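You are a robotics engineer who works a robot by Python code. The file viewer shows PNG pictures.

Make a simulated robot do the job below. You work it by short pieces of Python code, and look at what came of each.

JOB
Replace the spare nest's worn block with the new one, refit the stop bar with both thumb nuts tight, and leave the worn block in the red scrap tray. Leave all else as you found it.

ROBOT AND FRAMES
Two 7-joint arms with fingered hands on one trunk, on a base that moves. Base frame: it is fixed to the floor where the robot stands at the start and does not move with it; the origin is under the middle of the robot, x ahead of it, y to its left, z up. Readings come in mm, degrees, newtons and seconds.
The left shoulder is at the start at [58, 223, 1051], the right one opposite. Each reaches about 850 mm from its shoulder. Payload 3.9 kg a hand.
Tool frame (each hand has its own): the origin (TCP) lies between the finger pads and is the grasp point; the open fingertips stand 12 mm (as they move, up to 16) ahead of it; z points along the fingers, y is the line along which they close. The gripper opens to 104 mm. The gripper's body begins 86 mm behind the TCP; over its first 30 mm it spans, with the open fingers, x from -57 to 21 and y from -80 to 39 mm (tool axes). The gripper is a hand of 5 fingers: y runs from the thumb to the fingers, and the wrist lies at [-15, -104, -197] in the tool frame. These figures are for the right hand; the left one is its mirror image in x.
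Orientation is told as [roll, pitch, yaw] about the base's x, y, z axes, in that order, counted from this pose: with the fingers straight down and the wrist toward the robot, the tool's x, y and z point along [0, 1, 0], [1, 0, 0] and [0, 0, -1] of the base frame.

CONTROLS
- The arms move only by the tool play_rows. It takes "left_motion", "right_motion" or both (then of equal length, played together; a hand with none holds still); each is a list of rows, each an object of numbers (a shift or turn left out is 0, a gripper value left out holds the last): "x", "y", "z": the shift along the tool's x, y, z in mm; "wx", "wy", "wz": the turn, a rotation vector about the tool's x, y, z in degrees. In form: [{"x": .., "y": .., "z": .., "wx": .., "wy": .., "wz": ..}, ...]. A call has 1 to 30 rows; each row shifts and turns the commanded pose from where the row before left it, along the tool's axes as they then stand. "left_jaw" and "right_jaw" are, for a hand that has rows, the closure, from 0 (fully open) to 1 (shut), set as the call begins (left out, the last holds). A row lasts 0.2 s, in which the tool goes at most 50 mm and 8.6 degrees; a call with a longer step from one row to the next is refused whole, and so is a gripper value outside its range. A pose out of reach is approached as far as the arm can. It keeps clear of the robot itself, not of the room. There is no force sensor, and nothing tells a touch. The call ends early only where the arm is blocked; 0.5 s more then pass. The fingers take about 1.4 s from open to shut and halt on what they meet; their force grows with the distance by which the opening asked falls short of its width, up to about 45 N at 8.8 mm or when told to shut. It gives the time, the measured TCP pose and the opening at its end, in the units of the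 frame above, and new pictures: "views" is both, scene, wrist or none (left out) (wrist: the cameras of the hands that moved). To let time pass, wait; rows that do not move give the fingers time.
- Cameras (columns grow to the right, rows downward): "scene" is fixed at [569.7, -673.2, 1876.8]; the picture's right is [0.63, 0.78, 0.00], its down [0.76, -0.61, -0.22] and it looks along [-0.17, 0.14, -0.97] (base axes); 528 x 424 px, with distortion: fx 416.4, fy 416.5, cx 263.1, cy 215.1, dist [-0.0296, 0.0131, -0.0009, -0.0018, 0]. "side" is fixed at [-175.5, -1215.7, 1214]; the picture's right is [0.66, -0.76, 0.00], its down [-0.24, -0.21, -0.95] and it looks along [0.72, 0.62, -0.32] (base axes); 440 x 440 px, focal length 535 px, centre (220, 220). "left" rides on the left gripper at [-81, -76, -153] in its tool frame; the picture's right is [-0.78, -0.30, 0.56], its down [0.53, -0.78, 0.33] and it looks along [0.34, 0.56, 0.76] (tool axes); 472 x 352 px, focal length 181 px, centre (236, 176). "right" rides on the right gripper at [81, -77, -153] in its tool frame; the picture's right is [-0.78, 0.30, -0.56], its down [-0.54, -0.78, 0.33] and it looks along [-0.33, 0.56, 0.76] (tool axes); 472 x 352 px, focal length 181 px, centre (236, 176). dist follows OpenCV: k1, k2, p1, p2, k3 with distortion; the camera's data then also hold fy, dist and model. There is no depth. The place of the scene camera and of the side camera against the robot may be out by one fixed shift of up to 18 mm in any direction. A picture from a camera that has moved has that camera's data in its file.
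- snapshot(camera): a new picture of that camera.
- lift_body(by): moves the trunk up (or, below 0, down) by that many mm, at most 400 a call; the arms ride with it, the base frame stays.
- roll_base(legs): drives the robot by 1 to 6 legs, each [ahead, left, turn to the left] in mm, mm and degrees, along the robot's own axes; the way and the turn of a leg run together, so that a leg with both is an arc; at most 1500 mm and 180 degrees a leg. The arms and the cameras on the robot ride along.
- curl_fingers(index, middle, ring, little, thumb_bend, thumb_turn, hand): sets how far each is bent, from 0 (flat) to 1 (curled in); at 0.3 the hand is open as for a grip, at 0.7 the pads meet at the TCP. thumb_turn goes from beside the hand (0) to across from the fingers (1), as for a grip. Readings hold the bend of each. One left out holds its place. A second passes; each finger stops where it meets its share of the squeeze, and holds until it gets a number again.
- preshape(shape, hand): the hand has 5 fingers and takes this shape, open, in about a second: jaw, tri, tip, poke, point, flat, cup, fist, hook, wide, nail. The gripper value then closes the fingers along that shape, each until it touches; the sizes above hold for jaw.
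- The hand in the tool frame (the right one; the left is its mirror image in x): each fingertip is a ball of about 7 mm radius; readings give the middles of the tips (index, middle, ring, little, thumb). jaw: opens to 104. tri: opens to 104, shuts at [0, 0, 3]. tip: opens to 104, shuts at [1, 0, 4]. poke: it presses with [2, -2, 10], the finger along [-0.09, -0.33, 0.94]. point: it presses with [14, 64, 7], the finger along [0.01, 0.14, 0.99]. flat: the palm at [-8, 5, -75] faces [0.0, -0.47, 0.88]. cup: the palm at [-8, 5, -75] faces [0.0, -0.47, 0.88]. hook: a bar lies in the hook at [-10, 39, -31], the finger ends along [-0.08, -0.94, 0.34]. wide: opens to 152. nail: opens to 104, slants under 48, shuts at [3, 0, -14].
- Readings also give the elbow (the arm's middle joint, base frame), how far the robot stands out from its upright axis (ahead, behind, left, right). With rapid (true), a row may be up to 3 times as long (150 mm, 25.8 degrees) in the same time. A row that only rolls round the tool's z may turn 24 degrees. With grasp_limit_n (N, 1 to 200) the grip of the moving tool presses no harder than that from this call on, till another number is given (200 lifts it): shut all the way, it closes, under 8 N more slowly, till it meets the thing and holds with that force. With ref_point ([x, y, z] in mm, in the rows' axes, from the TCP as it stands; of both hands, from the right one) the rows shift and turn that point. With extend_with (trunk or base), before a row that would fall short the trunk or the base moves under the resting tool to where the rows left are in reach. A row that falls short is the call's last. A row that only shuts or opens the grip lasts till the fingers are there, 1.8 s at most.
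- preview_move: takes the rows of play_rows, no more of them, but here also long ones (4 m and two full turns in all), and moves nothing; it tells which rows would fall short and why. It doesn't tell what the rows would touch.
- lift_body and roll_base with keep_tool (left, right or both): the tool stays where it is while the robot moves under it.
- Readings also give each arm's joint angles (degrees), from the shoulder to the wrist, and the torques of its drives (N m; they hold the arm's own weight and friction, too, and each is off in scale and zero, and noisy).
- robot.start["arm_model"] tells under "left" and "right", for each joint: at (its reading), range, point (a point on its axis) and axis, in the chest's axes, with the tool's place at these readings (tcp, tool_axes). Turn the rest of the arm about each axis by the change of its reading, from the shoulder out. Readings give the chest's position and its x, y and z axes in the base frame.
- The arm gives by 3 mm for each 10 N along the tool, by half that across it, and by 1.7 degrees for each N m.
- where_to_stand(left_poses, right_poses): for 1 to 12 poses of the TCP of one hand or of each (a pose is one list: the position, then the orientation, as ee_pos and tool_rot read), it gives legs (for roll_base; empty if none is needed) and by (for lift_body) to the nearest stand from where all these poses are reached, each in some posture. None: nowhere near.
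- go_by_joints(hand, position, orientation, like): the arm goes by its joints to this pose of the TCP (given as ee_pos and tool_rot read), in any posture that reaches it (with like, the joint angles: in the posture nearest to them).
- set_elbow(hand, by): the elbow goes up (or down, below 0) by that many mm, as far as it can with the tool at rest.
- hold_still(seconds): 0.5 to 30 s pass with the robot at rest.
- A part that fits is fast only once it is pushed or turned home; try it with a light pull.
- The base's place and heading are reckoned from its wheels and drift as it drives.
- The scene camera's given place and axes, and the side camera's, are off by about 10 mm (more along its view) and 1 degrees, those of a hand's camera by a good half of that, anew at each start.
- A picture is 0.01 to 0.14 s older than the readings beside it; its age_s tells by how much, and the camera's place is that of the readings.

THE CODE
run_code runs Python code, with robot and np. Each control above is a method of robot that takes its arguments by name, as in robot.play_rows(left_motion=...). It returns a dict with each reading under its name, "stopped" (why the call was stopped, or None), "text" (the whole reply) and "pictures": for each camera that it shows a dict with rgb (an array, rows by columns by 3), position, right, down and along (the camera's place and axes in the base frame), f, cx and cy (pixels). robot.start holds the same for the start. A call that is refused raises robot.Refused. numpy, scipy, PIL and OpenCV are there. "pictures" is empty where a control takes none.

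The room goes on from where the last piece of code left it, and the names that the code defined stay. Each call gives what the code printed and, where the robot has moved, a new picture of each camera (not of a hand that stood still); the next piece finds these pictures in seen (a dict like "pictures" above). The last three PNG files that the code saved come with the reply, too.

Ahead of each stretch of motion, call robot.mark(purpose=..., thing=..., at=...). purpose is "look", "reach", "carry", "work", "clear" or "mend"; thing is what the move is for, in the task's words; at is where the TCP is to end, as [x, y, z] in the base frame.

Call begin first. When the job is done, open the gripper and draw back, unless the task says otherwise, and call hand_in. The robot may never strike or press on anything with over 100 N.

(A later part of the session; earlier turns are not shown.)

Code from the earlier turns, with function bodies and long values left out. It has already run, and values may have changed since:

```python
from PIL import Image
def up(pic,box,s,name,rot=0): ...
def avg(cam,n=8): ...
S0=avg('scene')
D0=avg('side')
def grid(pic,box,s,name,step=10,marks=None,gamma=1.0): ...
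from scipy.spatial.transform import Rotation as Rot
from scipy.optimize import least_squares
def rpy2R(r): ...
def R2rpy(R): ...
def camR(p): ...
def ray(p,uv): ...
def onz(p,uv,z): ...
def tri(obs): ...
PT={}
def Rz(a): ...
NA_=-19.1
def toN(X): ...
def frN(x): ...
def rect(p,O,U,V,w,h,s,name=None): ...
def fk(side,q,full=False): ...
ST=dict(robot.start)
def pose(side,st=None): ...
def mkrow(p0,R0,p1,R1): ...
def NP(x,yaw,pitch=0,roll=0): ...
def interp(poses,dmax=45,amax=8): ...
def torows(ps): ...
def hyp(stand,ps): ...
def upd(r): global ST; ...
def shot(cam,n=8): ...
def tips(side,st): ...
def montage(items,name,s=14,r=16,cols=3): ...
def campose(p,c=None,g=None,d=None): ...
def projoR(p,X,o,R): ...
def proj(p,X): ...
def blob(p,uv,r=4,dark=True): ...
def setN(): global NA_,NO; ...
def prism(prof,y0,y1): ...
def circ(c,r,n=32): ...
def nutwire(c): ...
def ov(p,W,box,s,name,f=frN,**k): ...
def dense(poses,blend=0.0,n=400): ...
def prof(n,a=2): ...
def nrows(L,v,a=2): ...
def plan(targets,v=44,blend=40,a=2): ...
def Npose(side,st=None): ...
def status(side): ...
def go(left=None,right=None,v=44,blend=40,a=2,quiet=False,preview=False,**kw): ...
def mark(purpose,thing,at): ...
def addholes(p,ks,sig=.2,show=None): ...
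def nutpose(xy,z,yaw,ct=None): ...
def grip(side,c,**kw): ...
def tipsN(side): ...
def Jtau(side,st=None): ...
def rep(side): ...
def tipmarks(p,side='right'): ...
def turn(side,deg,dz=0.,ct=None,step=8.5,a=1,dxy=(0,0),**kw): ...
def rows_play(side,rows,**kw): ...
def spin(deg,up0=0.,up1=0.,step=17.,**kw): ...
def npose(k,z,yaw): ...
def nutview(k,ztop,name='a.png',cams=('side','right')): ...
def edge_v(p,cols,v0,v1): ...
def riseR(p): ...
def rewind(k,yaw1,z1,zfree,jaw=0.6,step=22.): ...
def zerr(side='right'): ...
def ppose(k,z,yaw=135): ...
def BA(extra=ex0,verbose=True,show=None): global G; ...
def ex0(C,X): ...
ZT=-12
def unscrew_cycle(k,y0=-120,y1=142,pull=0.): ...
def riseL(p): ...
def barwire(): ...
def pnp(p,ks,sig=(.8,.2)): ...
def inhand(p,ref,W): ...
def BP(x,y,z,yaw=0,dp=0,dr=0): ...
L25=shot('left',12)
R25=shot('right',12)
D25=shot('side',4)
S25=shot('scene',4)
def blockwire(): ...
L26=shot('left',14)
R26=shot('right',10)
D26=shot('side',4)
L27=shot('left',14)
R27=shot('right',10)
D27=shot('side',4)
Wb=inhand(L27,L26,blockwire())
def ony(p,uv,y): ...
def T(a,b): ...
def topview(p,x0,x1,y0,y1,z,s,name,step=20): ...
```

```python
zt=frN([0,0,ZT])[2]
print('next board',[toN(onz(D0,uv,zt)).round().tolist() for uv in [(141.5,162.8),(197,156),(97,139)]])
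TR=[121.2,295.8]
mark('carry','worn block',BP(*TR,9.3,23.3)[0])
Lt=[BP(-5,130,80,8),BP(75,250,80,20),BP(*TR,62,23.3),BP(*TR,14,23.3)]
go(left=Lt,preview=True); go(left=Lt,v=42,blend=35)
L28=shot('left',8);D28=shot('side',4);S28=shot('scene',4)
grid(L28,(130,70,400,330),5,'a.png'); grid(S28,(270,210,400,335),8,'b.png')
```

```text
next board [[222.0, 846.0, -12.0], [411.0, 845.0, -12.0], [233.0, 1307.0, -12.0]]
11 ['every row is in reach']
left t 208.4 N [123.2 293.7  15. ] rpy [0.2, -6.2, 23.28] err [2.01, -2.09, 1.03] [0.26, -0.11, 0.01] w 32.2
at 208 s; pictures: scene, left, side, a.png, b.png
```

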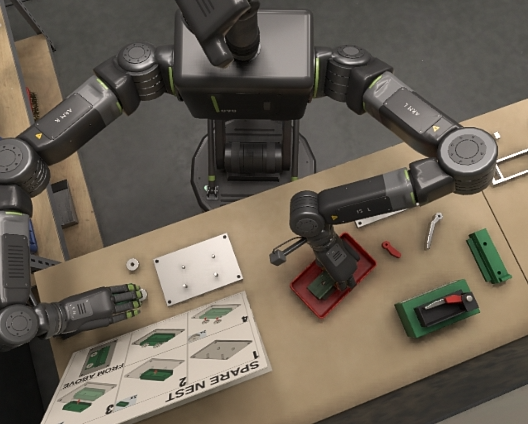

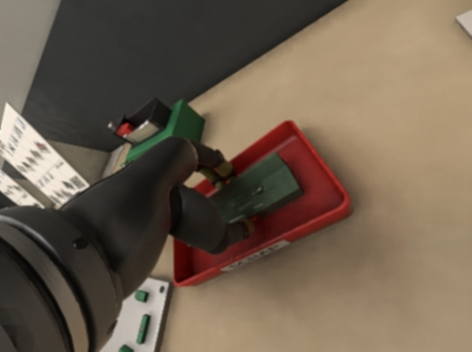

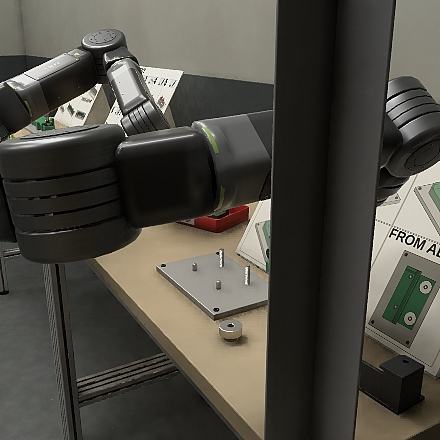

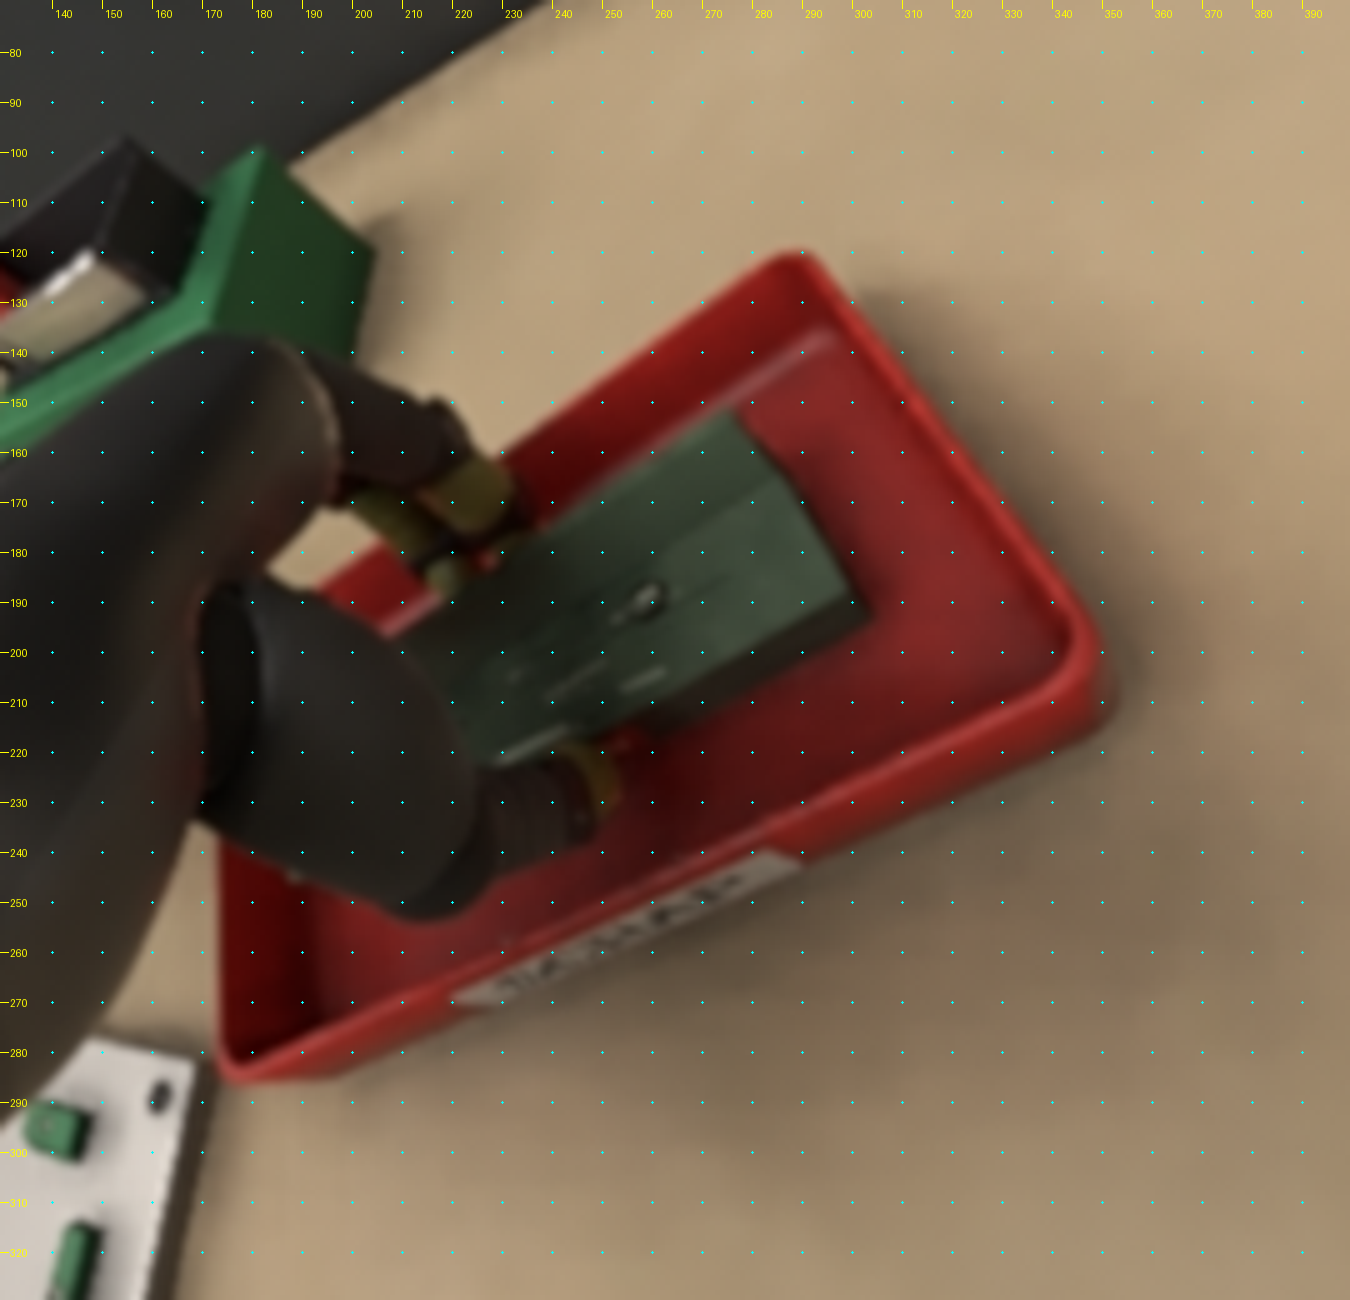

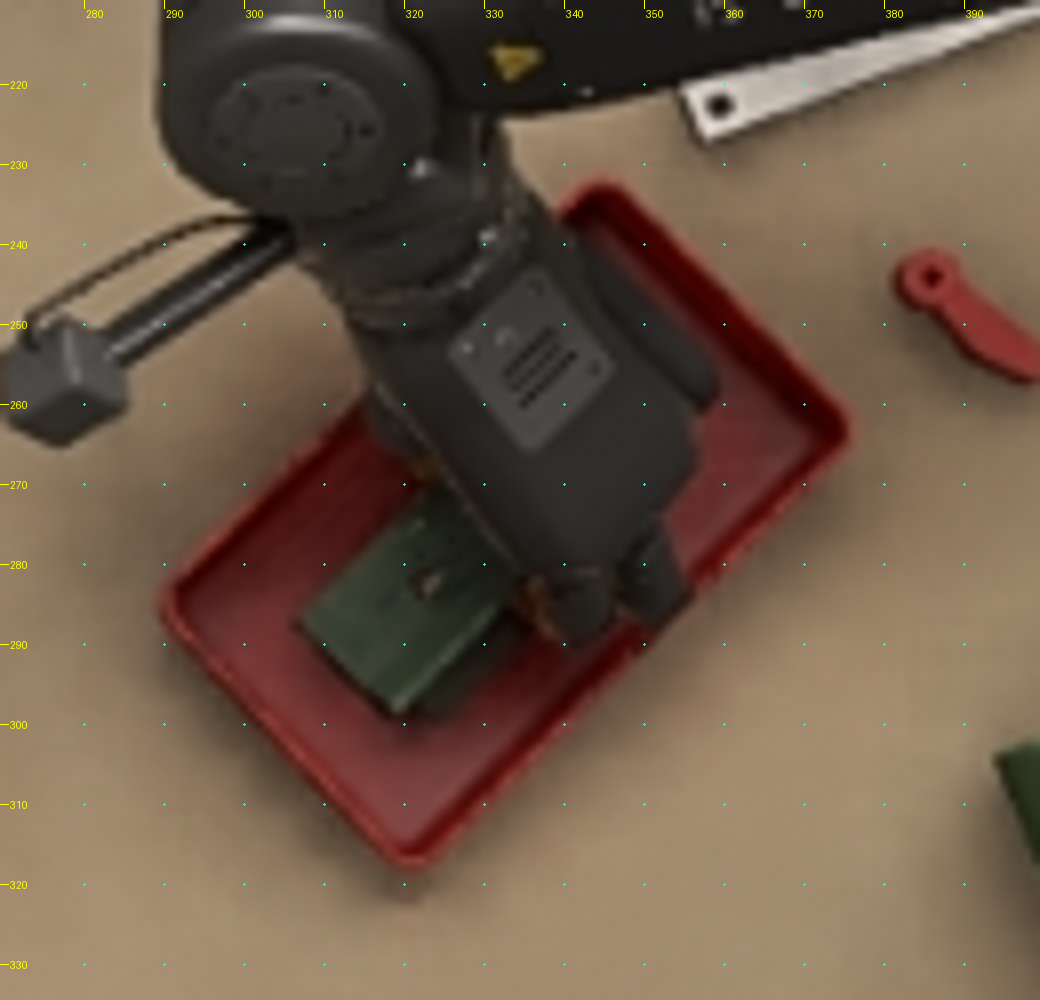

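```python
go(left=[BP(*TR,8.0,23.3)],v=4,a=1)
mark('clear','worn block',BP(*TR,70,23.3)[0])
grip('left',0.535)
NB=[215.5,675.7]
Lt=[BP(*TR,95,20),BP(130,520,135,-45),BP(NB[0]-10,NB[1],100,-88),BP(*NB,48,-90)]
go(left=Lt,preview=True)
```

```text
left t 209.0 N [123.4 294.4  11.1] rpy [0.1, -6.3, 23.28] err [2.18, -1.39, 3.13] [0.21, -0.24, -0.01] w 32.0
left t 210.7 N [121.2 295.3   7.8] rpy [0.2, -6.2, 23.28] err [-0.05, -0.49, -0.17] [0.26, -0.11, 0.01] w 46.7
19 ['every row is in reach']
at 211 s; pictures: scene, left, side
```

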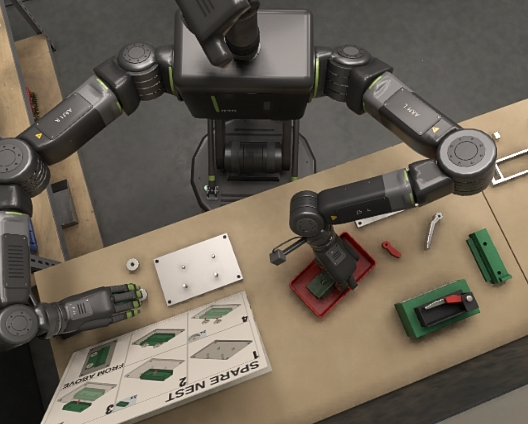

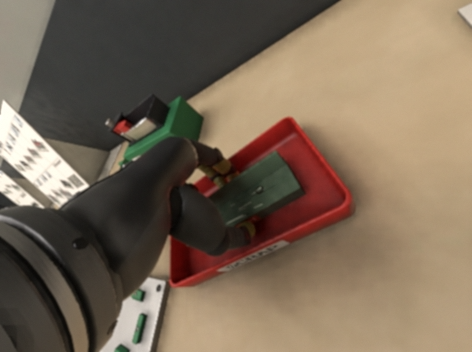

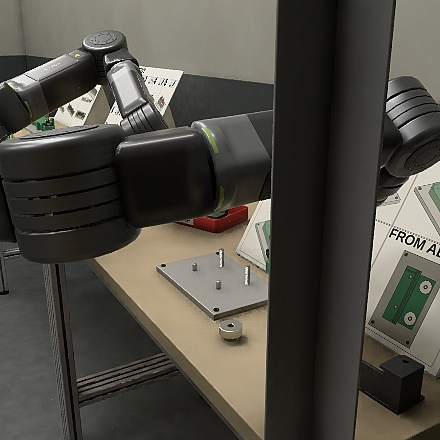

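```python
mark('reach','new block',BP(*NB,8,-90)[0])
Lt=[BP(*TR,95,23.3),BP(130,520,135,-45),BP(NB[0]-10,NB[1],100,-88),BP(*NB,52,-90)]
go(left=Lt,v=44,blend=40); print(ST['left_joint angles'],toN(ST['left_elbow']),ST['chest position'])
L29=shot('left',14);D29=shot('side',4);S29=shot('scene',4);R29=shot('right',6)
def xf(W,t,rv):
    Rm=Rot.from_rotvec(np.radians(rv)).as_matrix(); return [w@Rm.T+t for w in W]
Wn=xf(blockwire(),np.array([184.8+29.7,674.7-15.2,-11.3]),[0,0,-90.4])
ov(L29,Wn,(150,110,380,330),6,'a.png'); grid(S29,(400,150,528,330),7,'b.png',marks=tipmarks(S29,'left'))
```

```text
left t 215.9 N [214.8 676.4  52.4] rpy [0.1, -6.2, -90.02] err [-0.65, 0.66, 0.43] [-0.2, -0.1, -0.01] w 48.6
[122.3, 75.4, -114.3, 43.6, 138.2, -100.0, -97.2] [-65.3 717.6 223. ] [103.4, -346.2, 1058.6]
at 216 s; pictures: scene, left, side, a.png, b.png
```

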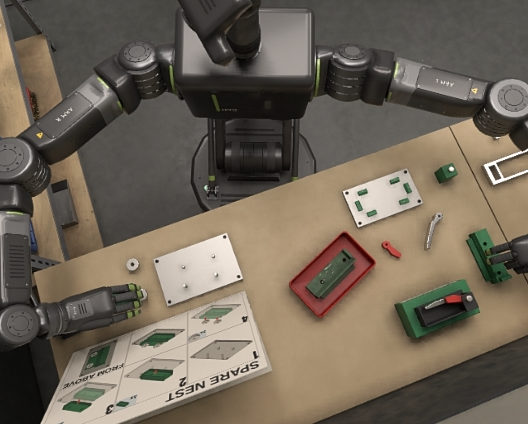

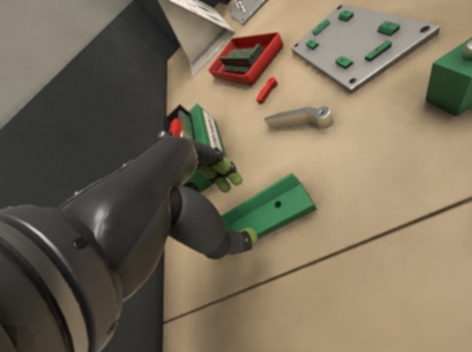

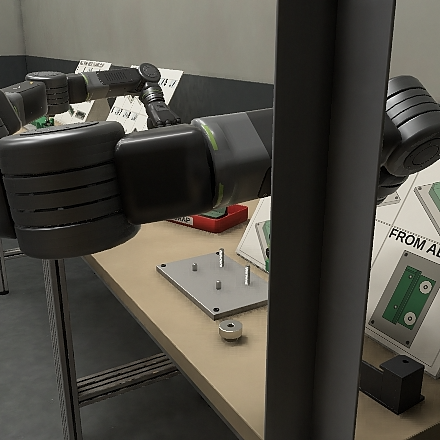

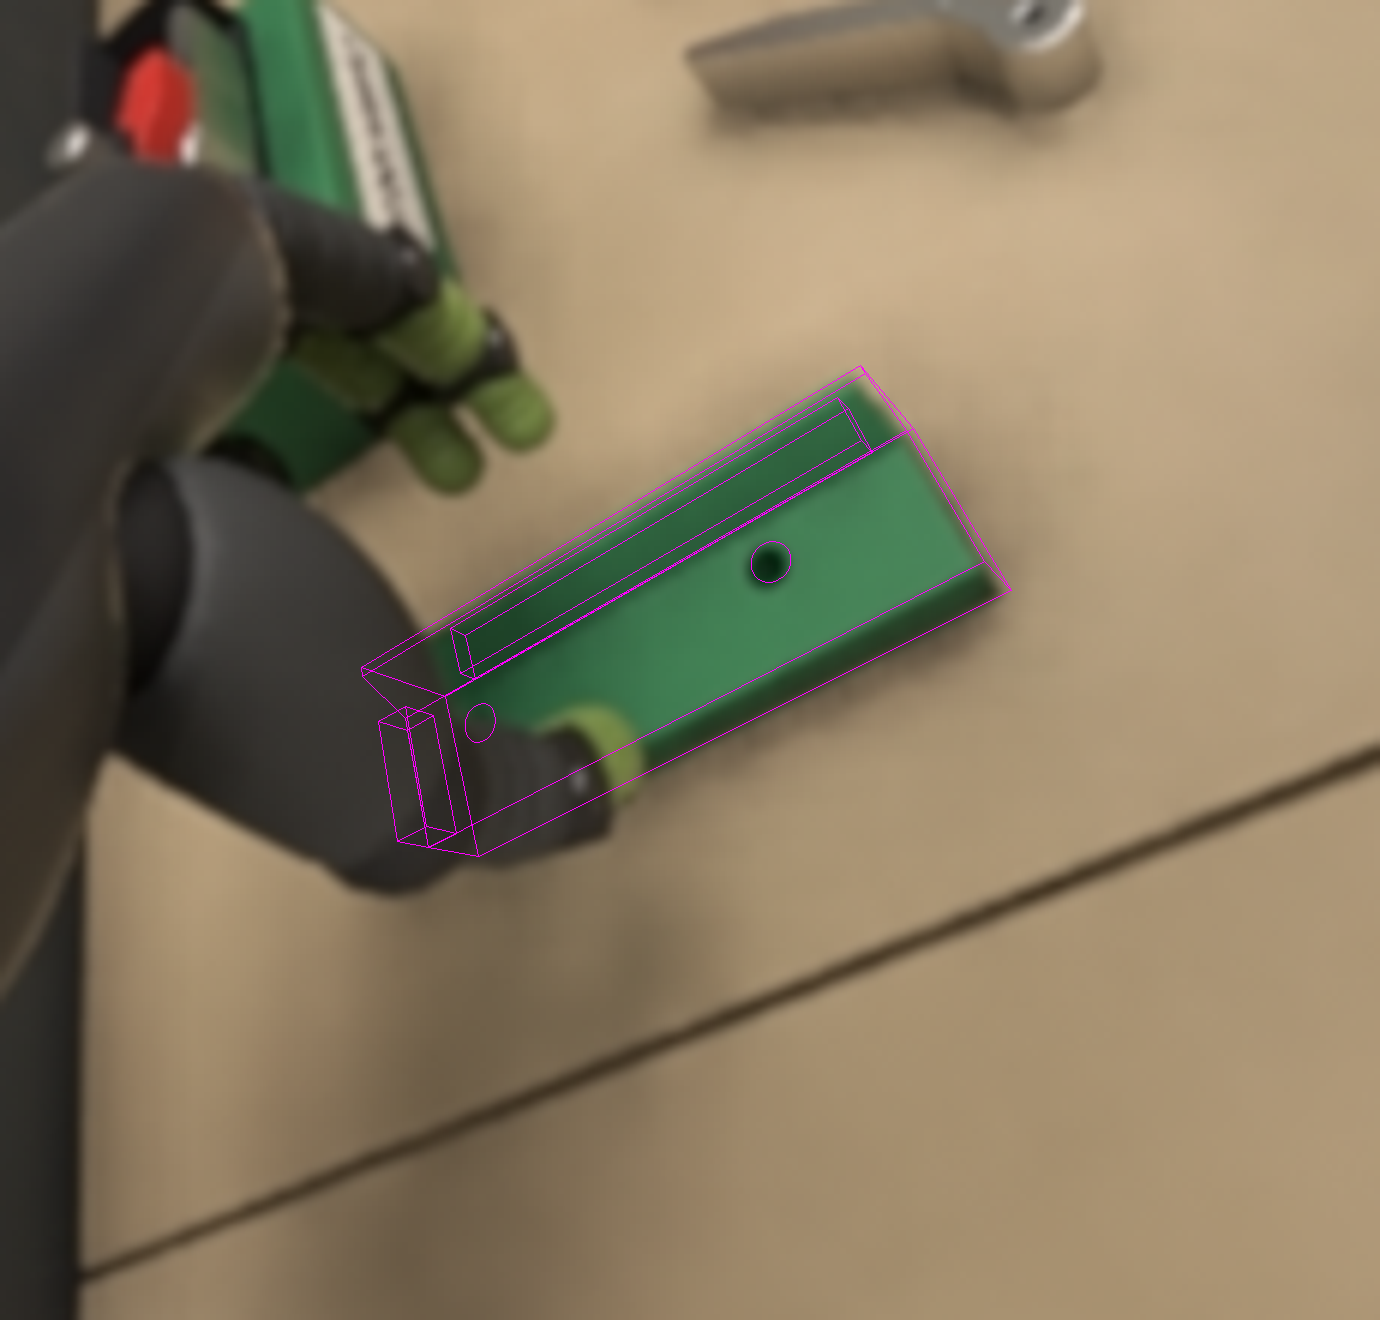

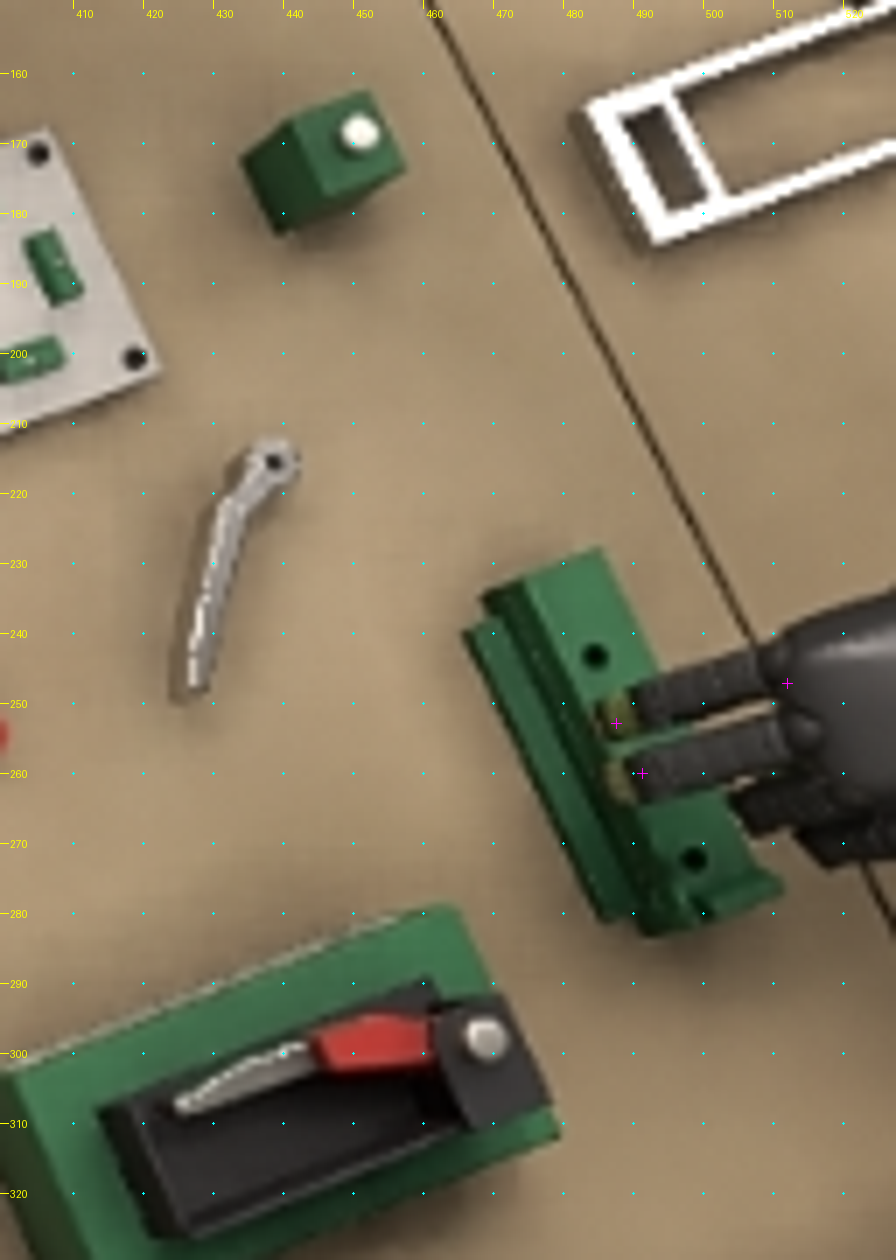

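```python
go(left=[BP(216.3,675.2,6.8,-90.3)],v=18,a=1,left_jaw=0.46); print(tipsN('left')[[0,1,4]])
grip('left',1.0,grasp_limit_n=30); print(ST['left_fingertips'],ST['left_joint torques'])
L30=shot('left',12)
def cmpimg(a,b,box,s,name):
    ims=[Image.fromarray(x['rgb']).crop(box).resize(((box[2]-box[0])*s,(box[3]-box[1])*s),Image.BICUBIC) for x in (a,b)]
    o=Image.new('RGB',(ims[0].width,2*ims[0].height)); o.paste(ims[0],(0,0)); o.paste(ims[1],(0,ims[0].height)); o.save(name)
grid(L30,(190,135,320,250),9,'a.png',step=0,marks=[proj(L26,frN(w)) for w in blockwire()])
```

```text
left t 217.2 N [215.6 675.7   7.3] rpy [0.1, -6.2, -90.02] err [-0.68, 0.48, 0.53] [-0.2, -0.1, 0.29] w 54.5
[[206.  640.3   7.2]
 [224.5 640.    7.1]
 [215.1 709.4   0. ]]
left t 219.0 N [215.8 675.3   7.2] rpy [0.2, -6.0, -90.12] err [-0.54, 0.11, 0.43] [-0.0, -0.2, 0.2] w 31.0
[[-9.6, 23.7, 4.3], [9.8, 23.9, 3.9], [25.0, -7.1, -62.0], [35.9, -8.0, -67.0], [-0.4, -25.5, 3.3]] [8.61, -4.1, 2.55, 0.15, 0.6, -0.23, -0.06]
at 219 s; pictures: scene, left, side, a.png
```

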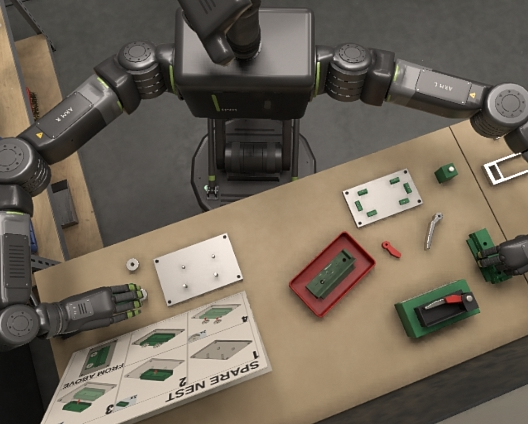

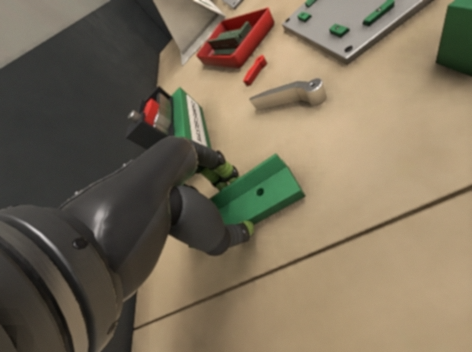

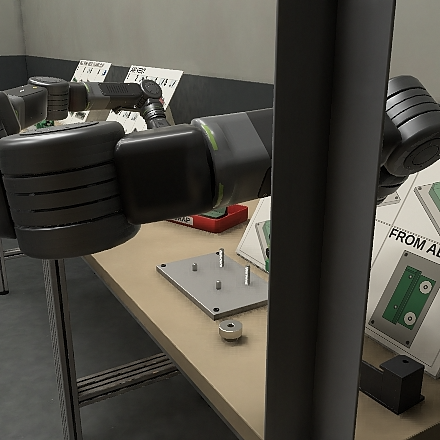

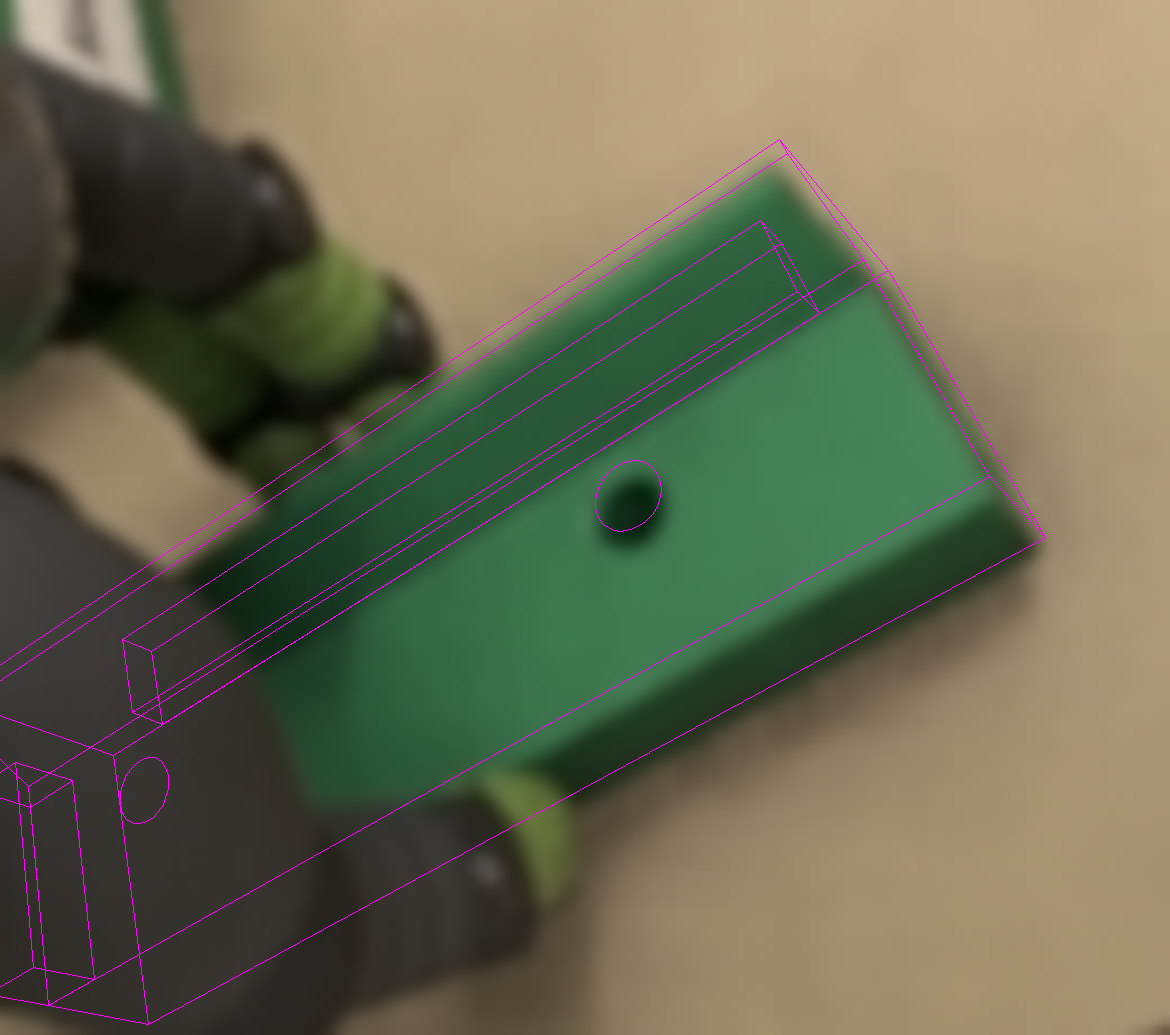

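```python
mark('carry','new block',BP(-14,1,19)[0])
Lt=[BP(213,676,110,-90),BP(125,520,140,-45),BP(20,230,110,-8),BP(-13.5,1,85,0.2),BP(-13.5,1,39,0.2)]
go(left=Lt,preview=True); go(left=Lt,v=44,blend=40); print(ST['left_fingertips'])
L31=shot('left',16);R31=shot('right',14);D31=shot('side',4);S31=shot('scene',4); pnp(L31,['NA','NC','ND'])
Wb=inhand(L31,L26,blockwire())
ov(L31,Wb,(190,135,320,250),9,'a.png'); ov(R31,Wb,(190,55,290,160),10,'b.png'); ov(D31,Wb,(160,215,270,310),11,'c.png')
```

```text
24 ['every row is in reach']
left t 225.0 N [-12.4   0.3  39.6] rpy [-0.1, -6.2, 0.08] err [1.12, -0.71, 0.63] [-0.1, -0.2, -0.13] w 30.1
[[-8.8, 22.6, 3.3], [8.8, 22.8, 3.7], [25.7, -4.8, -65.6], [37.7, -6.5, -70.1], [-0.4, -25.5, 3.3]]
pnp N [-13.81, 0.58, 40.11] [-0.09, -6.23, 0.08] res [-0.01, 0.01, 0.05, 0.05, -0.06, -0.03]
at 225 s; pictures: scene, left, side, a.png, b.png, c.png
```

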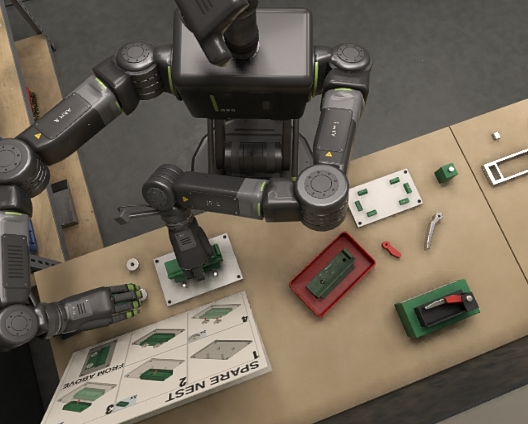

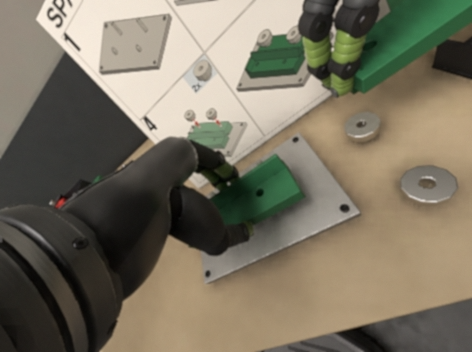

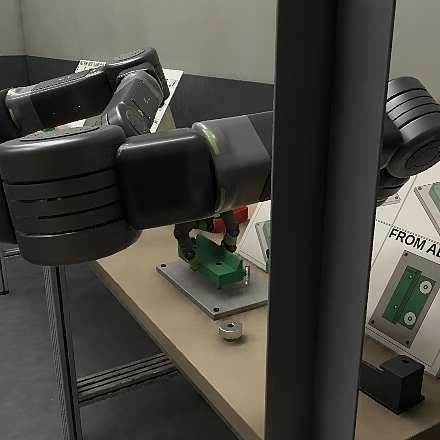

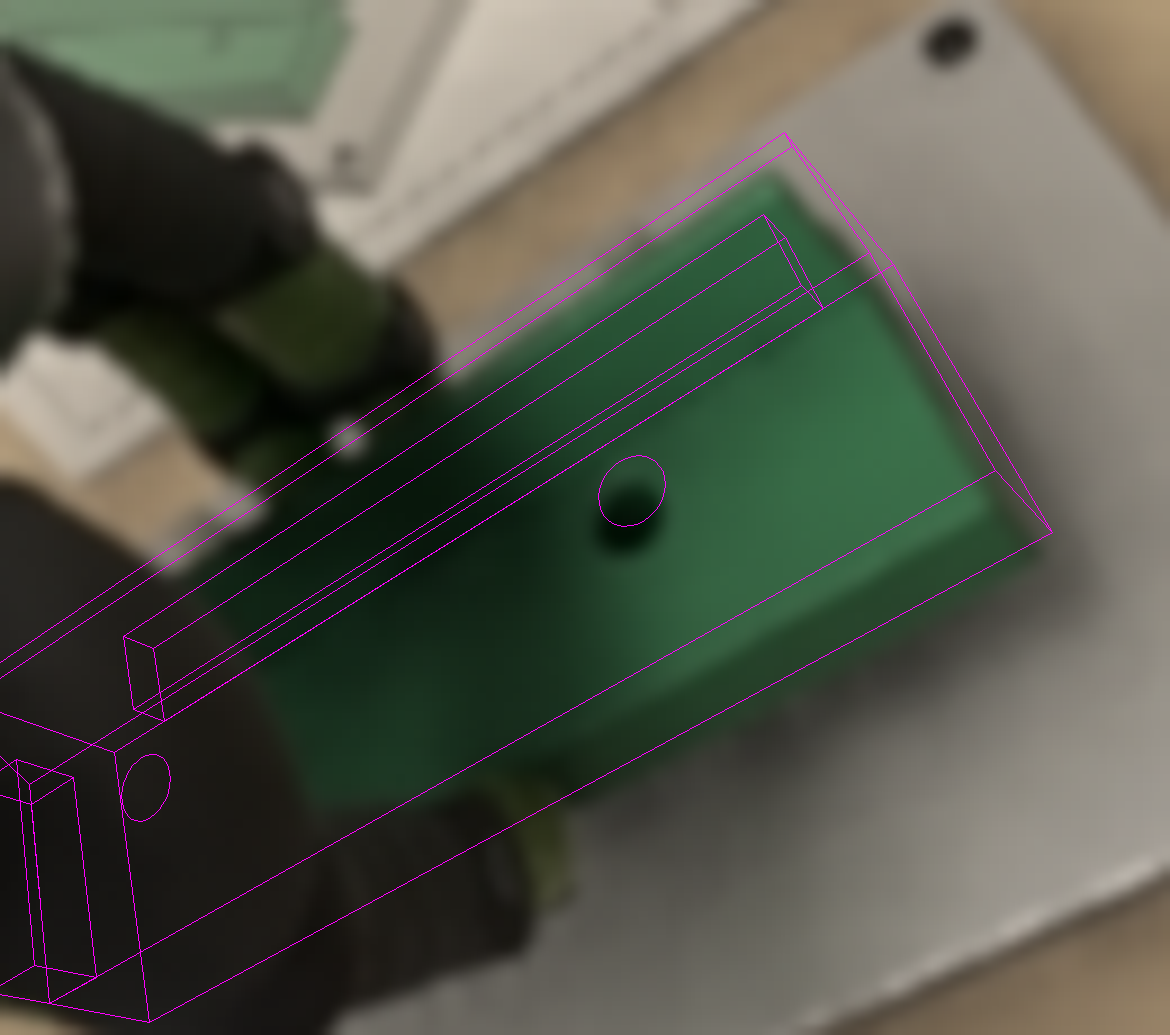

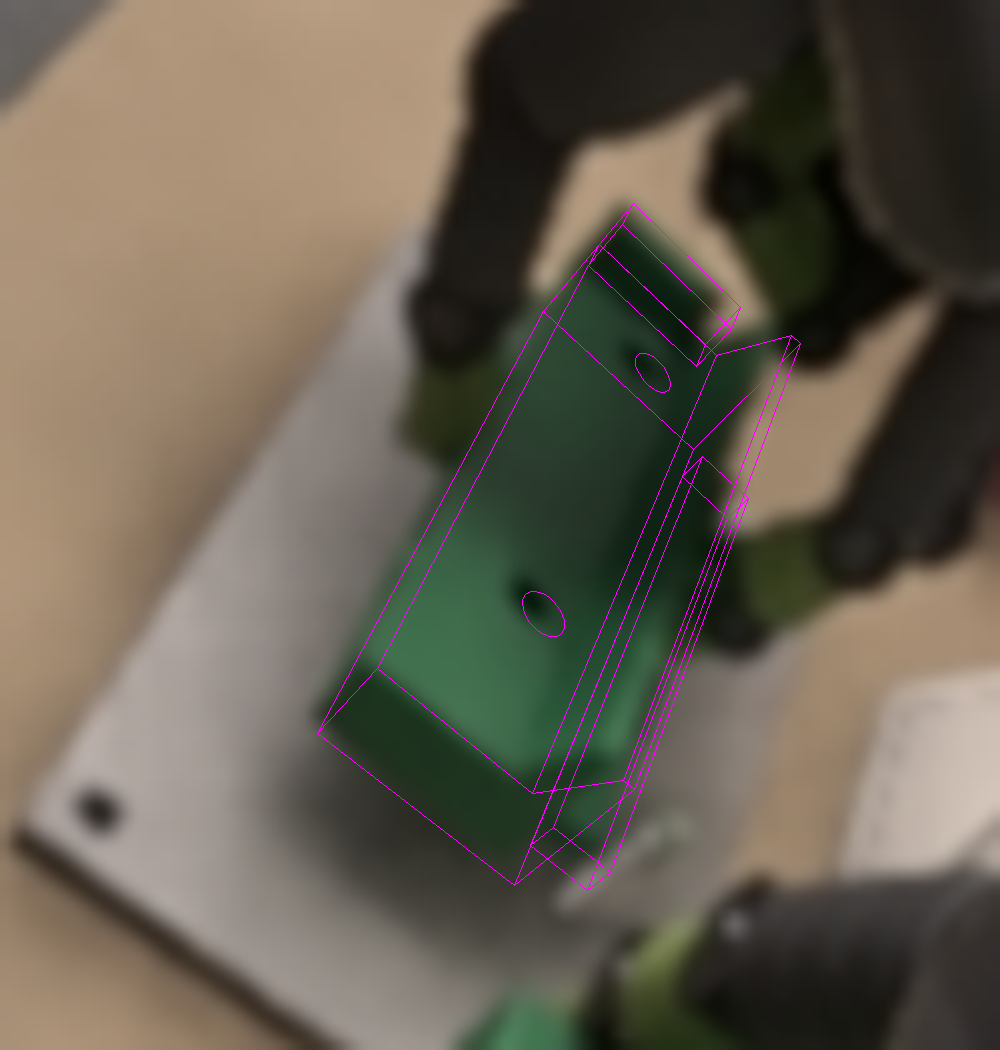

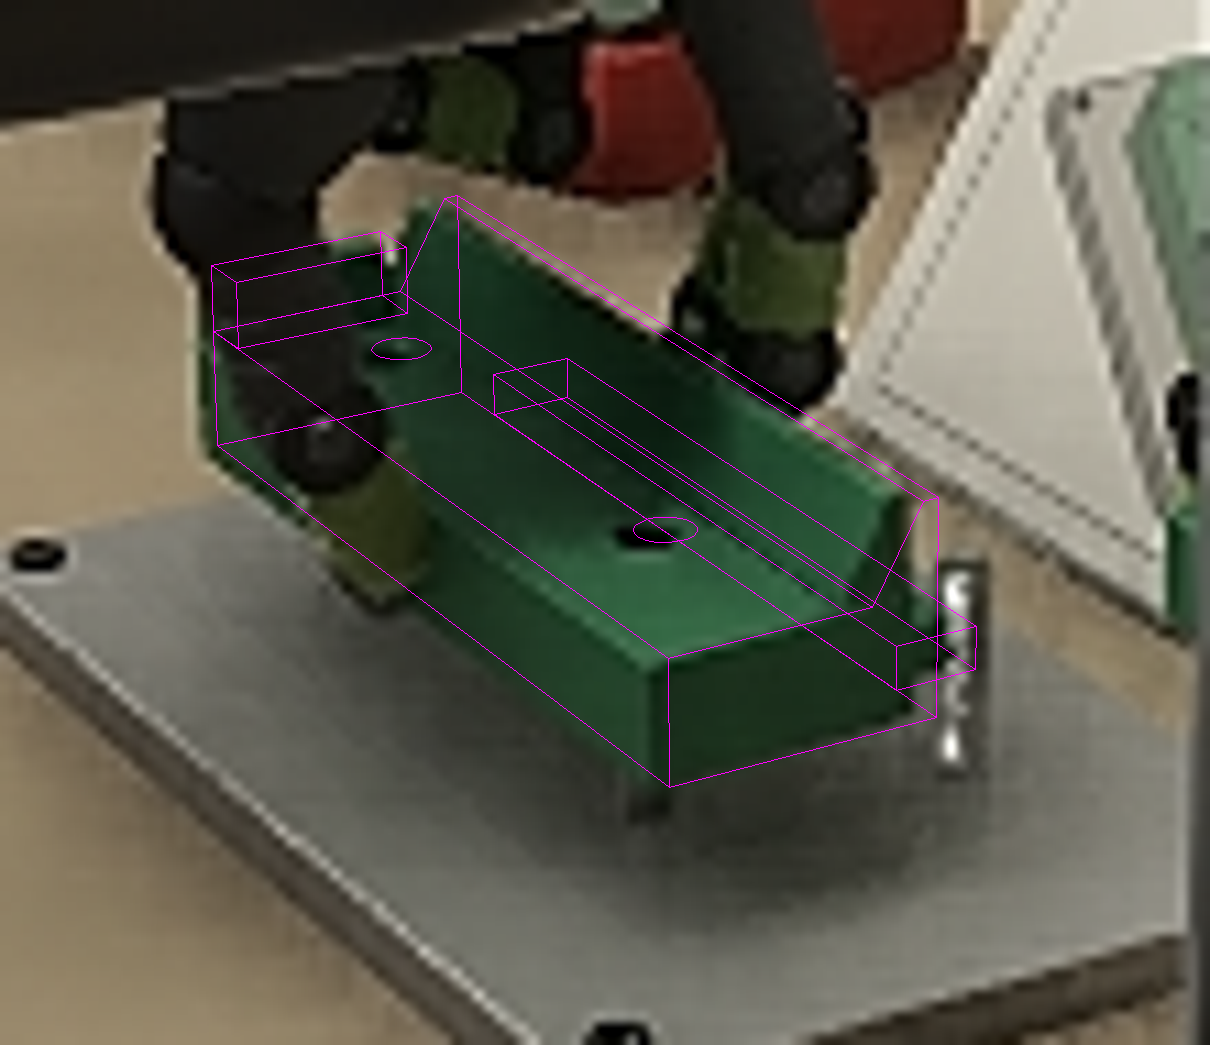

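```python
from scipy.ndimage import map_coordinates
def xfp(X,q): return X@Rot.from_rotvec(np.radians(q[3:6])).as_matrix().T+q[:3]
def edgefit(views,q0,c0,iters=4,rng=2.2,prior=(5,3),draw=None):
    "views: (pic, [(A,B,n)], [(X,uv,sig)]); pose q about c0 in the nest frame"
    q=np.array(q0,float); c0=np.array(c0,float)
    W=lambda X,q: frN(xfp(np.asarray(X,float)-c0,q)+c0)
    for it in range(iters):
        M=[]
        for p,edges,pts in views:
            im=p['rgb'].astype(float); Xs=[];Ns=[];Ts=[]
            for A,B,n in edges:
                A=np.array(A,float);B=np.array(B,float); t=np.linspace(0,1,n)[:,None]; X=A+(B-A)*t
                uv=proj(p,W(X,q)); d=uv[-1]-uv[0]; d/=np.linalg.norm(d); nr=np.array([-d[1],d[0]])
                s=np.arange(-rng-1,rng+1.01,.1)
                for x,u in zip(X,uv):
                    pr=0
                    for k in (-1,0,1):
                        S=u+k*d+s[:,None]*nr; pr=pr+np.stack([map_coordinates(im[...,c],[S[:,1],S[:,0]],order=1,mode='nearest') for c in range(3)],1)
                    g=np.linalg.norm(pr[10:]-pr[:-10],axis=1)/3; sc=s[5:-5]; i=g.argmax()
                    if g[i]<4 or i<3 or i>len(g)-4: continue
                    w=np.clip(g-.7*g[i],0,None)*(abs(sc-sc[i])<1.2); so=(w*sc).sum()/w.sum()
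                    Xs.append(x);Ns.append(nr);Ts.append(u+so*nr)
            M.append((p,np.array(Xs),np.array(Ns),np.array(Ts),pts))
        def f(q):
            r=[]
            for p,X,Nn,Tt,pts in M:
                if len(X): r+=list(((proj(p,W(X,q))-Tt)*Nn).sum(1)/.5)
                for x,uv,sg in pts: r+=list((proj(p,W(x,q))-uv)/sg)
            return np.r_[r,(q[:3]-q0[:3])/prior[0],(q[3:]-q0[3:])/prior[1]]
        s=least_squares(f,q,loss='soft_l1'); q=s.x
    print('q',q.round(2).tolist(),'rms',(np.sqrt(np.mean(s.fun**2))*.5).round(2),'n',[len(m[1]) for m in M],'sd',np.sqrt(np.diag(np.linalg.inv(s.jac.T@s.jac))).round(2).tolist())
    return q,(lambda X: toN(W(X,q))),M
yE=-64.7
EL=[((-35,-58,17),(-35,-16,17),10),((-35,-58,-.7),(-35,-22,-.7),8),((4,-60,30),(4,-22,30),10),((4,20,30),(4,27,30),3),((-31,yE,17),(-9,yE,17),6)]
ED=[((-35,-60,17),(-35,-20,17),8),((-35,-60,-.7),(-35,-20,-.7),8),((4.5,-55,30),(4.5,-28,30),6),((4.5,15,30),(4.5,58,30),8),((-31,yE,17),(-9,yE,17),6),((-31,yE,-.7),(0,yE,-.7),6),((-35,yE,2),(-35,yE,14),4),((4.7,yE,14),(4.7,yE,27),4),((-35,65,1),(-35,65,10),3),((-35,45,-.7),(-35,62,-.7),4)]
ER=[((-31,yE,17),(-9,yE,17),6),((-31,yE,-.7),(0,yE,-.7),6),((-35,-58,-.7),(-35,-20,-.7),6),((-33,65,27),(-11,65,27),5),((4.7,35,30),(4.7,60,30),5)]
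ES=[((-35,-60,17),(-35,-38,17),4),((-31,yE,17),(0,yE,17),6),((-30,65,27),(-10,65,27),4)]
HR=[-15.2,-29.7,17];HL=[-15.2,45.1,17]
def pnp1(p,k,r_=3.5):
    b=np.array(blob(p,blob(p,proj(p,PT[k]),r_+1),r_)); o,R=campose(p); X=PT[k]
    s=least_squares(lambda d: np.r_[(projoR(p,X,*campose(p,d=d))-b)/.1,d[:3]/.8,d[3:]/.1],np.zeros(6)); p['d']=s.x; print('pnp1',s.x.round(2))
pnp1(R31,'NC')
print('reference'); qr,fr,_=edgefit([(L25,EL,[]),(D25,ED,[]),(R25,ER,[]),(S25,ES,[])],np.zeros(6),[-15,0,10])
hb=lambda p,X,r: blob(p,proj(p,frN(X)),r)
q0=np.array([0,0.5,21.5,0,-1.5,0]); 
pl=[(HR,blob(L31,(259.5,192.3),5.5),.2)]; pd=[(HR,blob(D31,(218,263.3),3.5),.3)]; pr_=[(HR,blob(R31,(242.4,114.5),3),.3),(HL,blob(R31,(253.7,91),2.6),.5)]
print('new'); qn,fn,_=edgefit([(L31,EL,pl),(D31,ED,pd),(R31,ER,pr_),(S31,ES,[])],q0,[-15,0,10])
print('edges only'); qe,fe,_=edgefit([(L31,EL,[]),(D31,ED,[]),(R31,ER,[]),(S31,ES,[])],q0,[-15,0,10])
for f in (fr,fn,fe): print([f(np.array([h[0],h[1],-.7])).round(2).tolist() for h in (HR,HL)])
Wb=[fn(w) for w in blockwire()]
ov(L31,Wb,(190,135,320,250),9,'a.png'); ov(R31,Wb,(190,55,290,160),10,'b.png'); ov(D31,Wb,(160,215,270,310),11,'c.png')
```

```text
pnp1 [ 0.2 -0.   0.1  0.  -0.  -0. ]
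reference
q [0.02, -1.0, 0.7, -0.22, -1.92, 0.37] rms 0.48 n [34, 56, 28, 14] sd [0.2, 0.25, 0.24, 0.22, 0.56, 0.2]
new
q [1.55, 0.79, 21.18, -0.46, -3.1, -0.12] rms 0.55 n [36, 54, 27, 14] sd [0.19, 0.26, 0.22, 0.2, 0.51, 0.19]
edges only
q [1.47, 0.41, 21.29, -0.5, -3.11, -0.12] rms 0.53 n [36, 54, 27, 14] sd [0.21, 0.3, 0.24, 0.2, 0.51, 0.2]
[[-14.64, -30.74, 0.11], [-15.12, 44.06, -0.18]]
[[-13.14, -29.0, 20.73], [-12.97, 45.8, 20.13]]
[[-13.22, -29.38, 20.85], [-13.05, 45.41, 20.2]]
at 225 s; pictures: a.png, b.png, c.png
```

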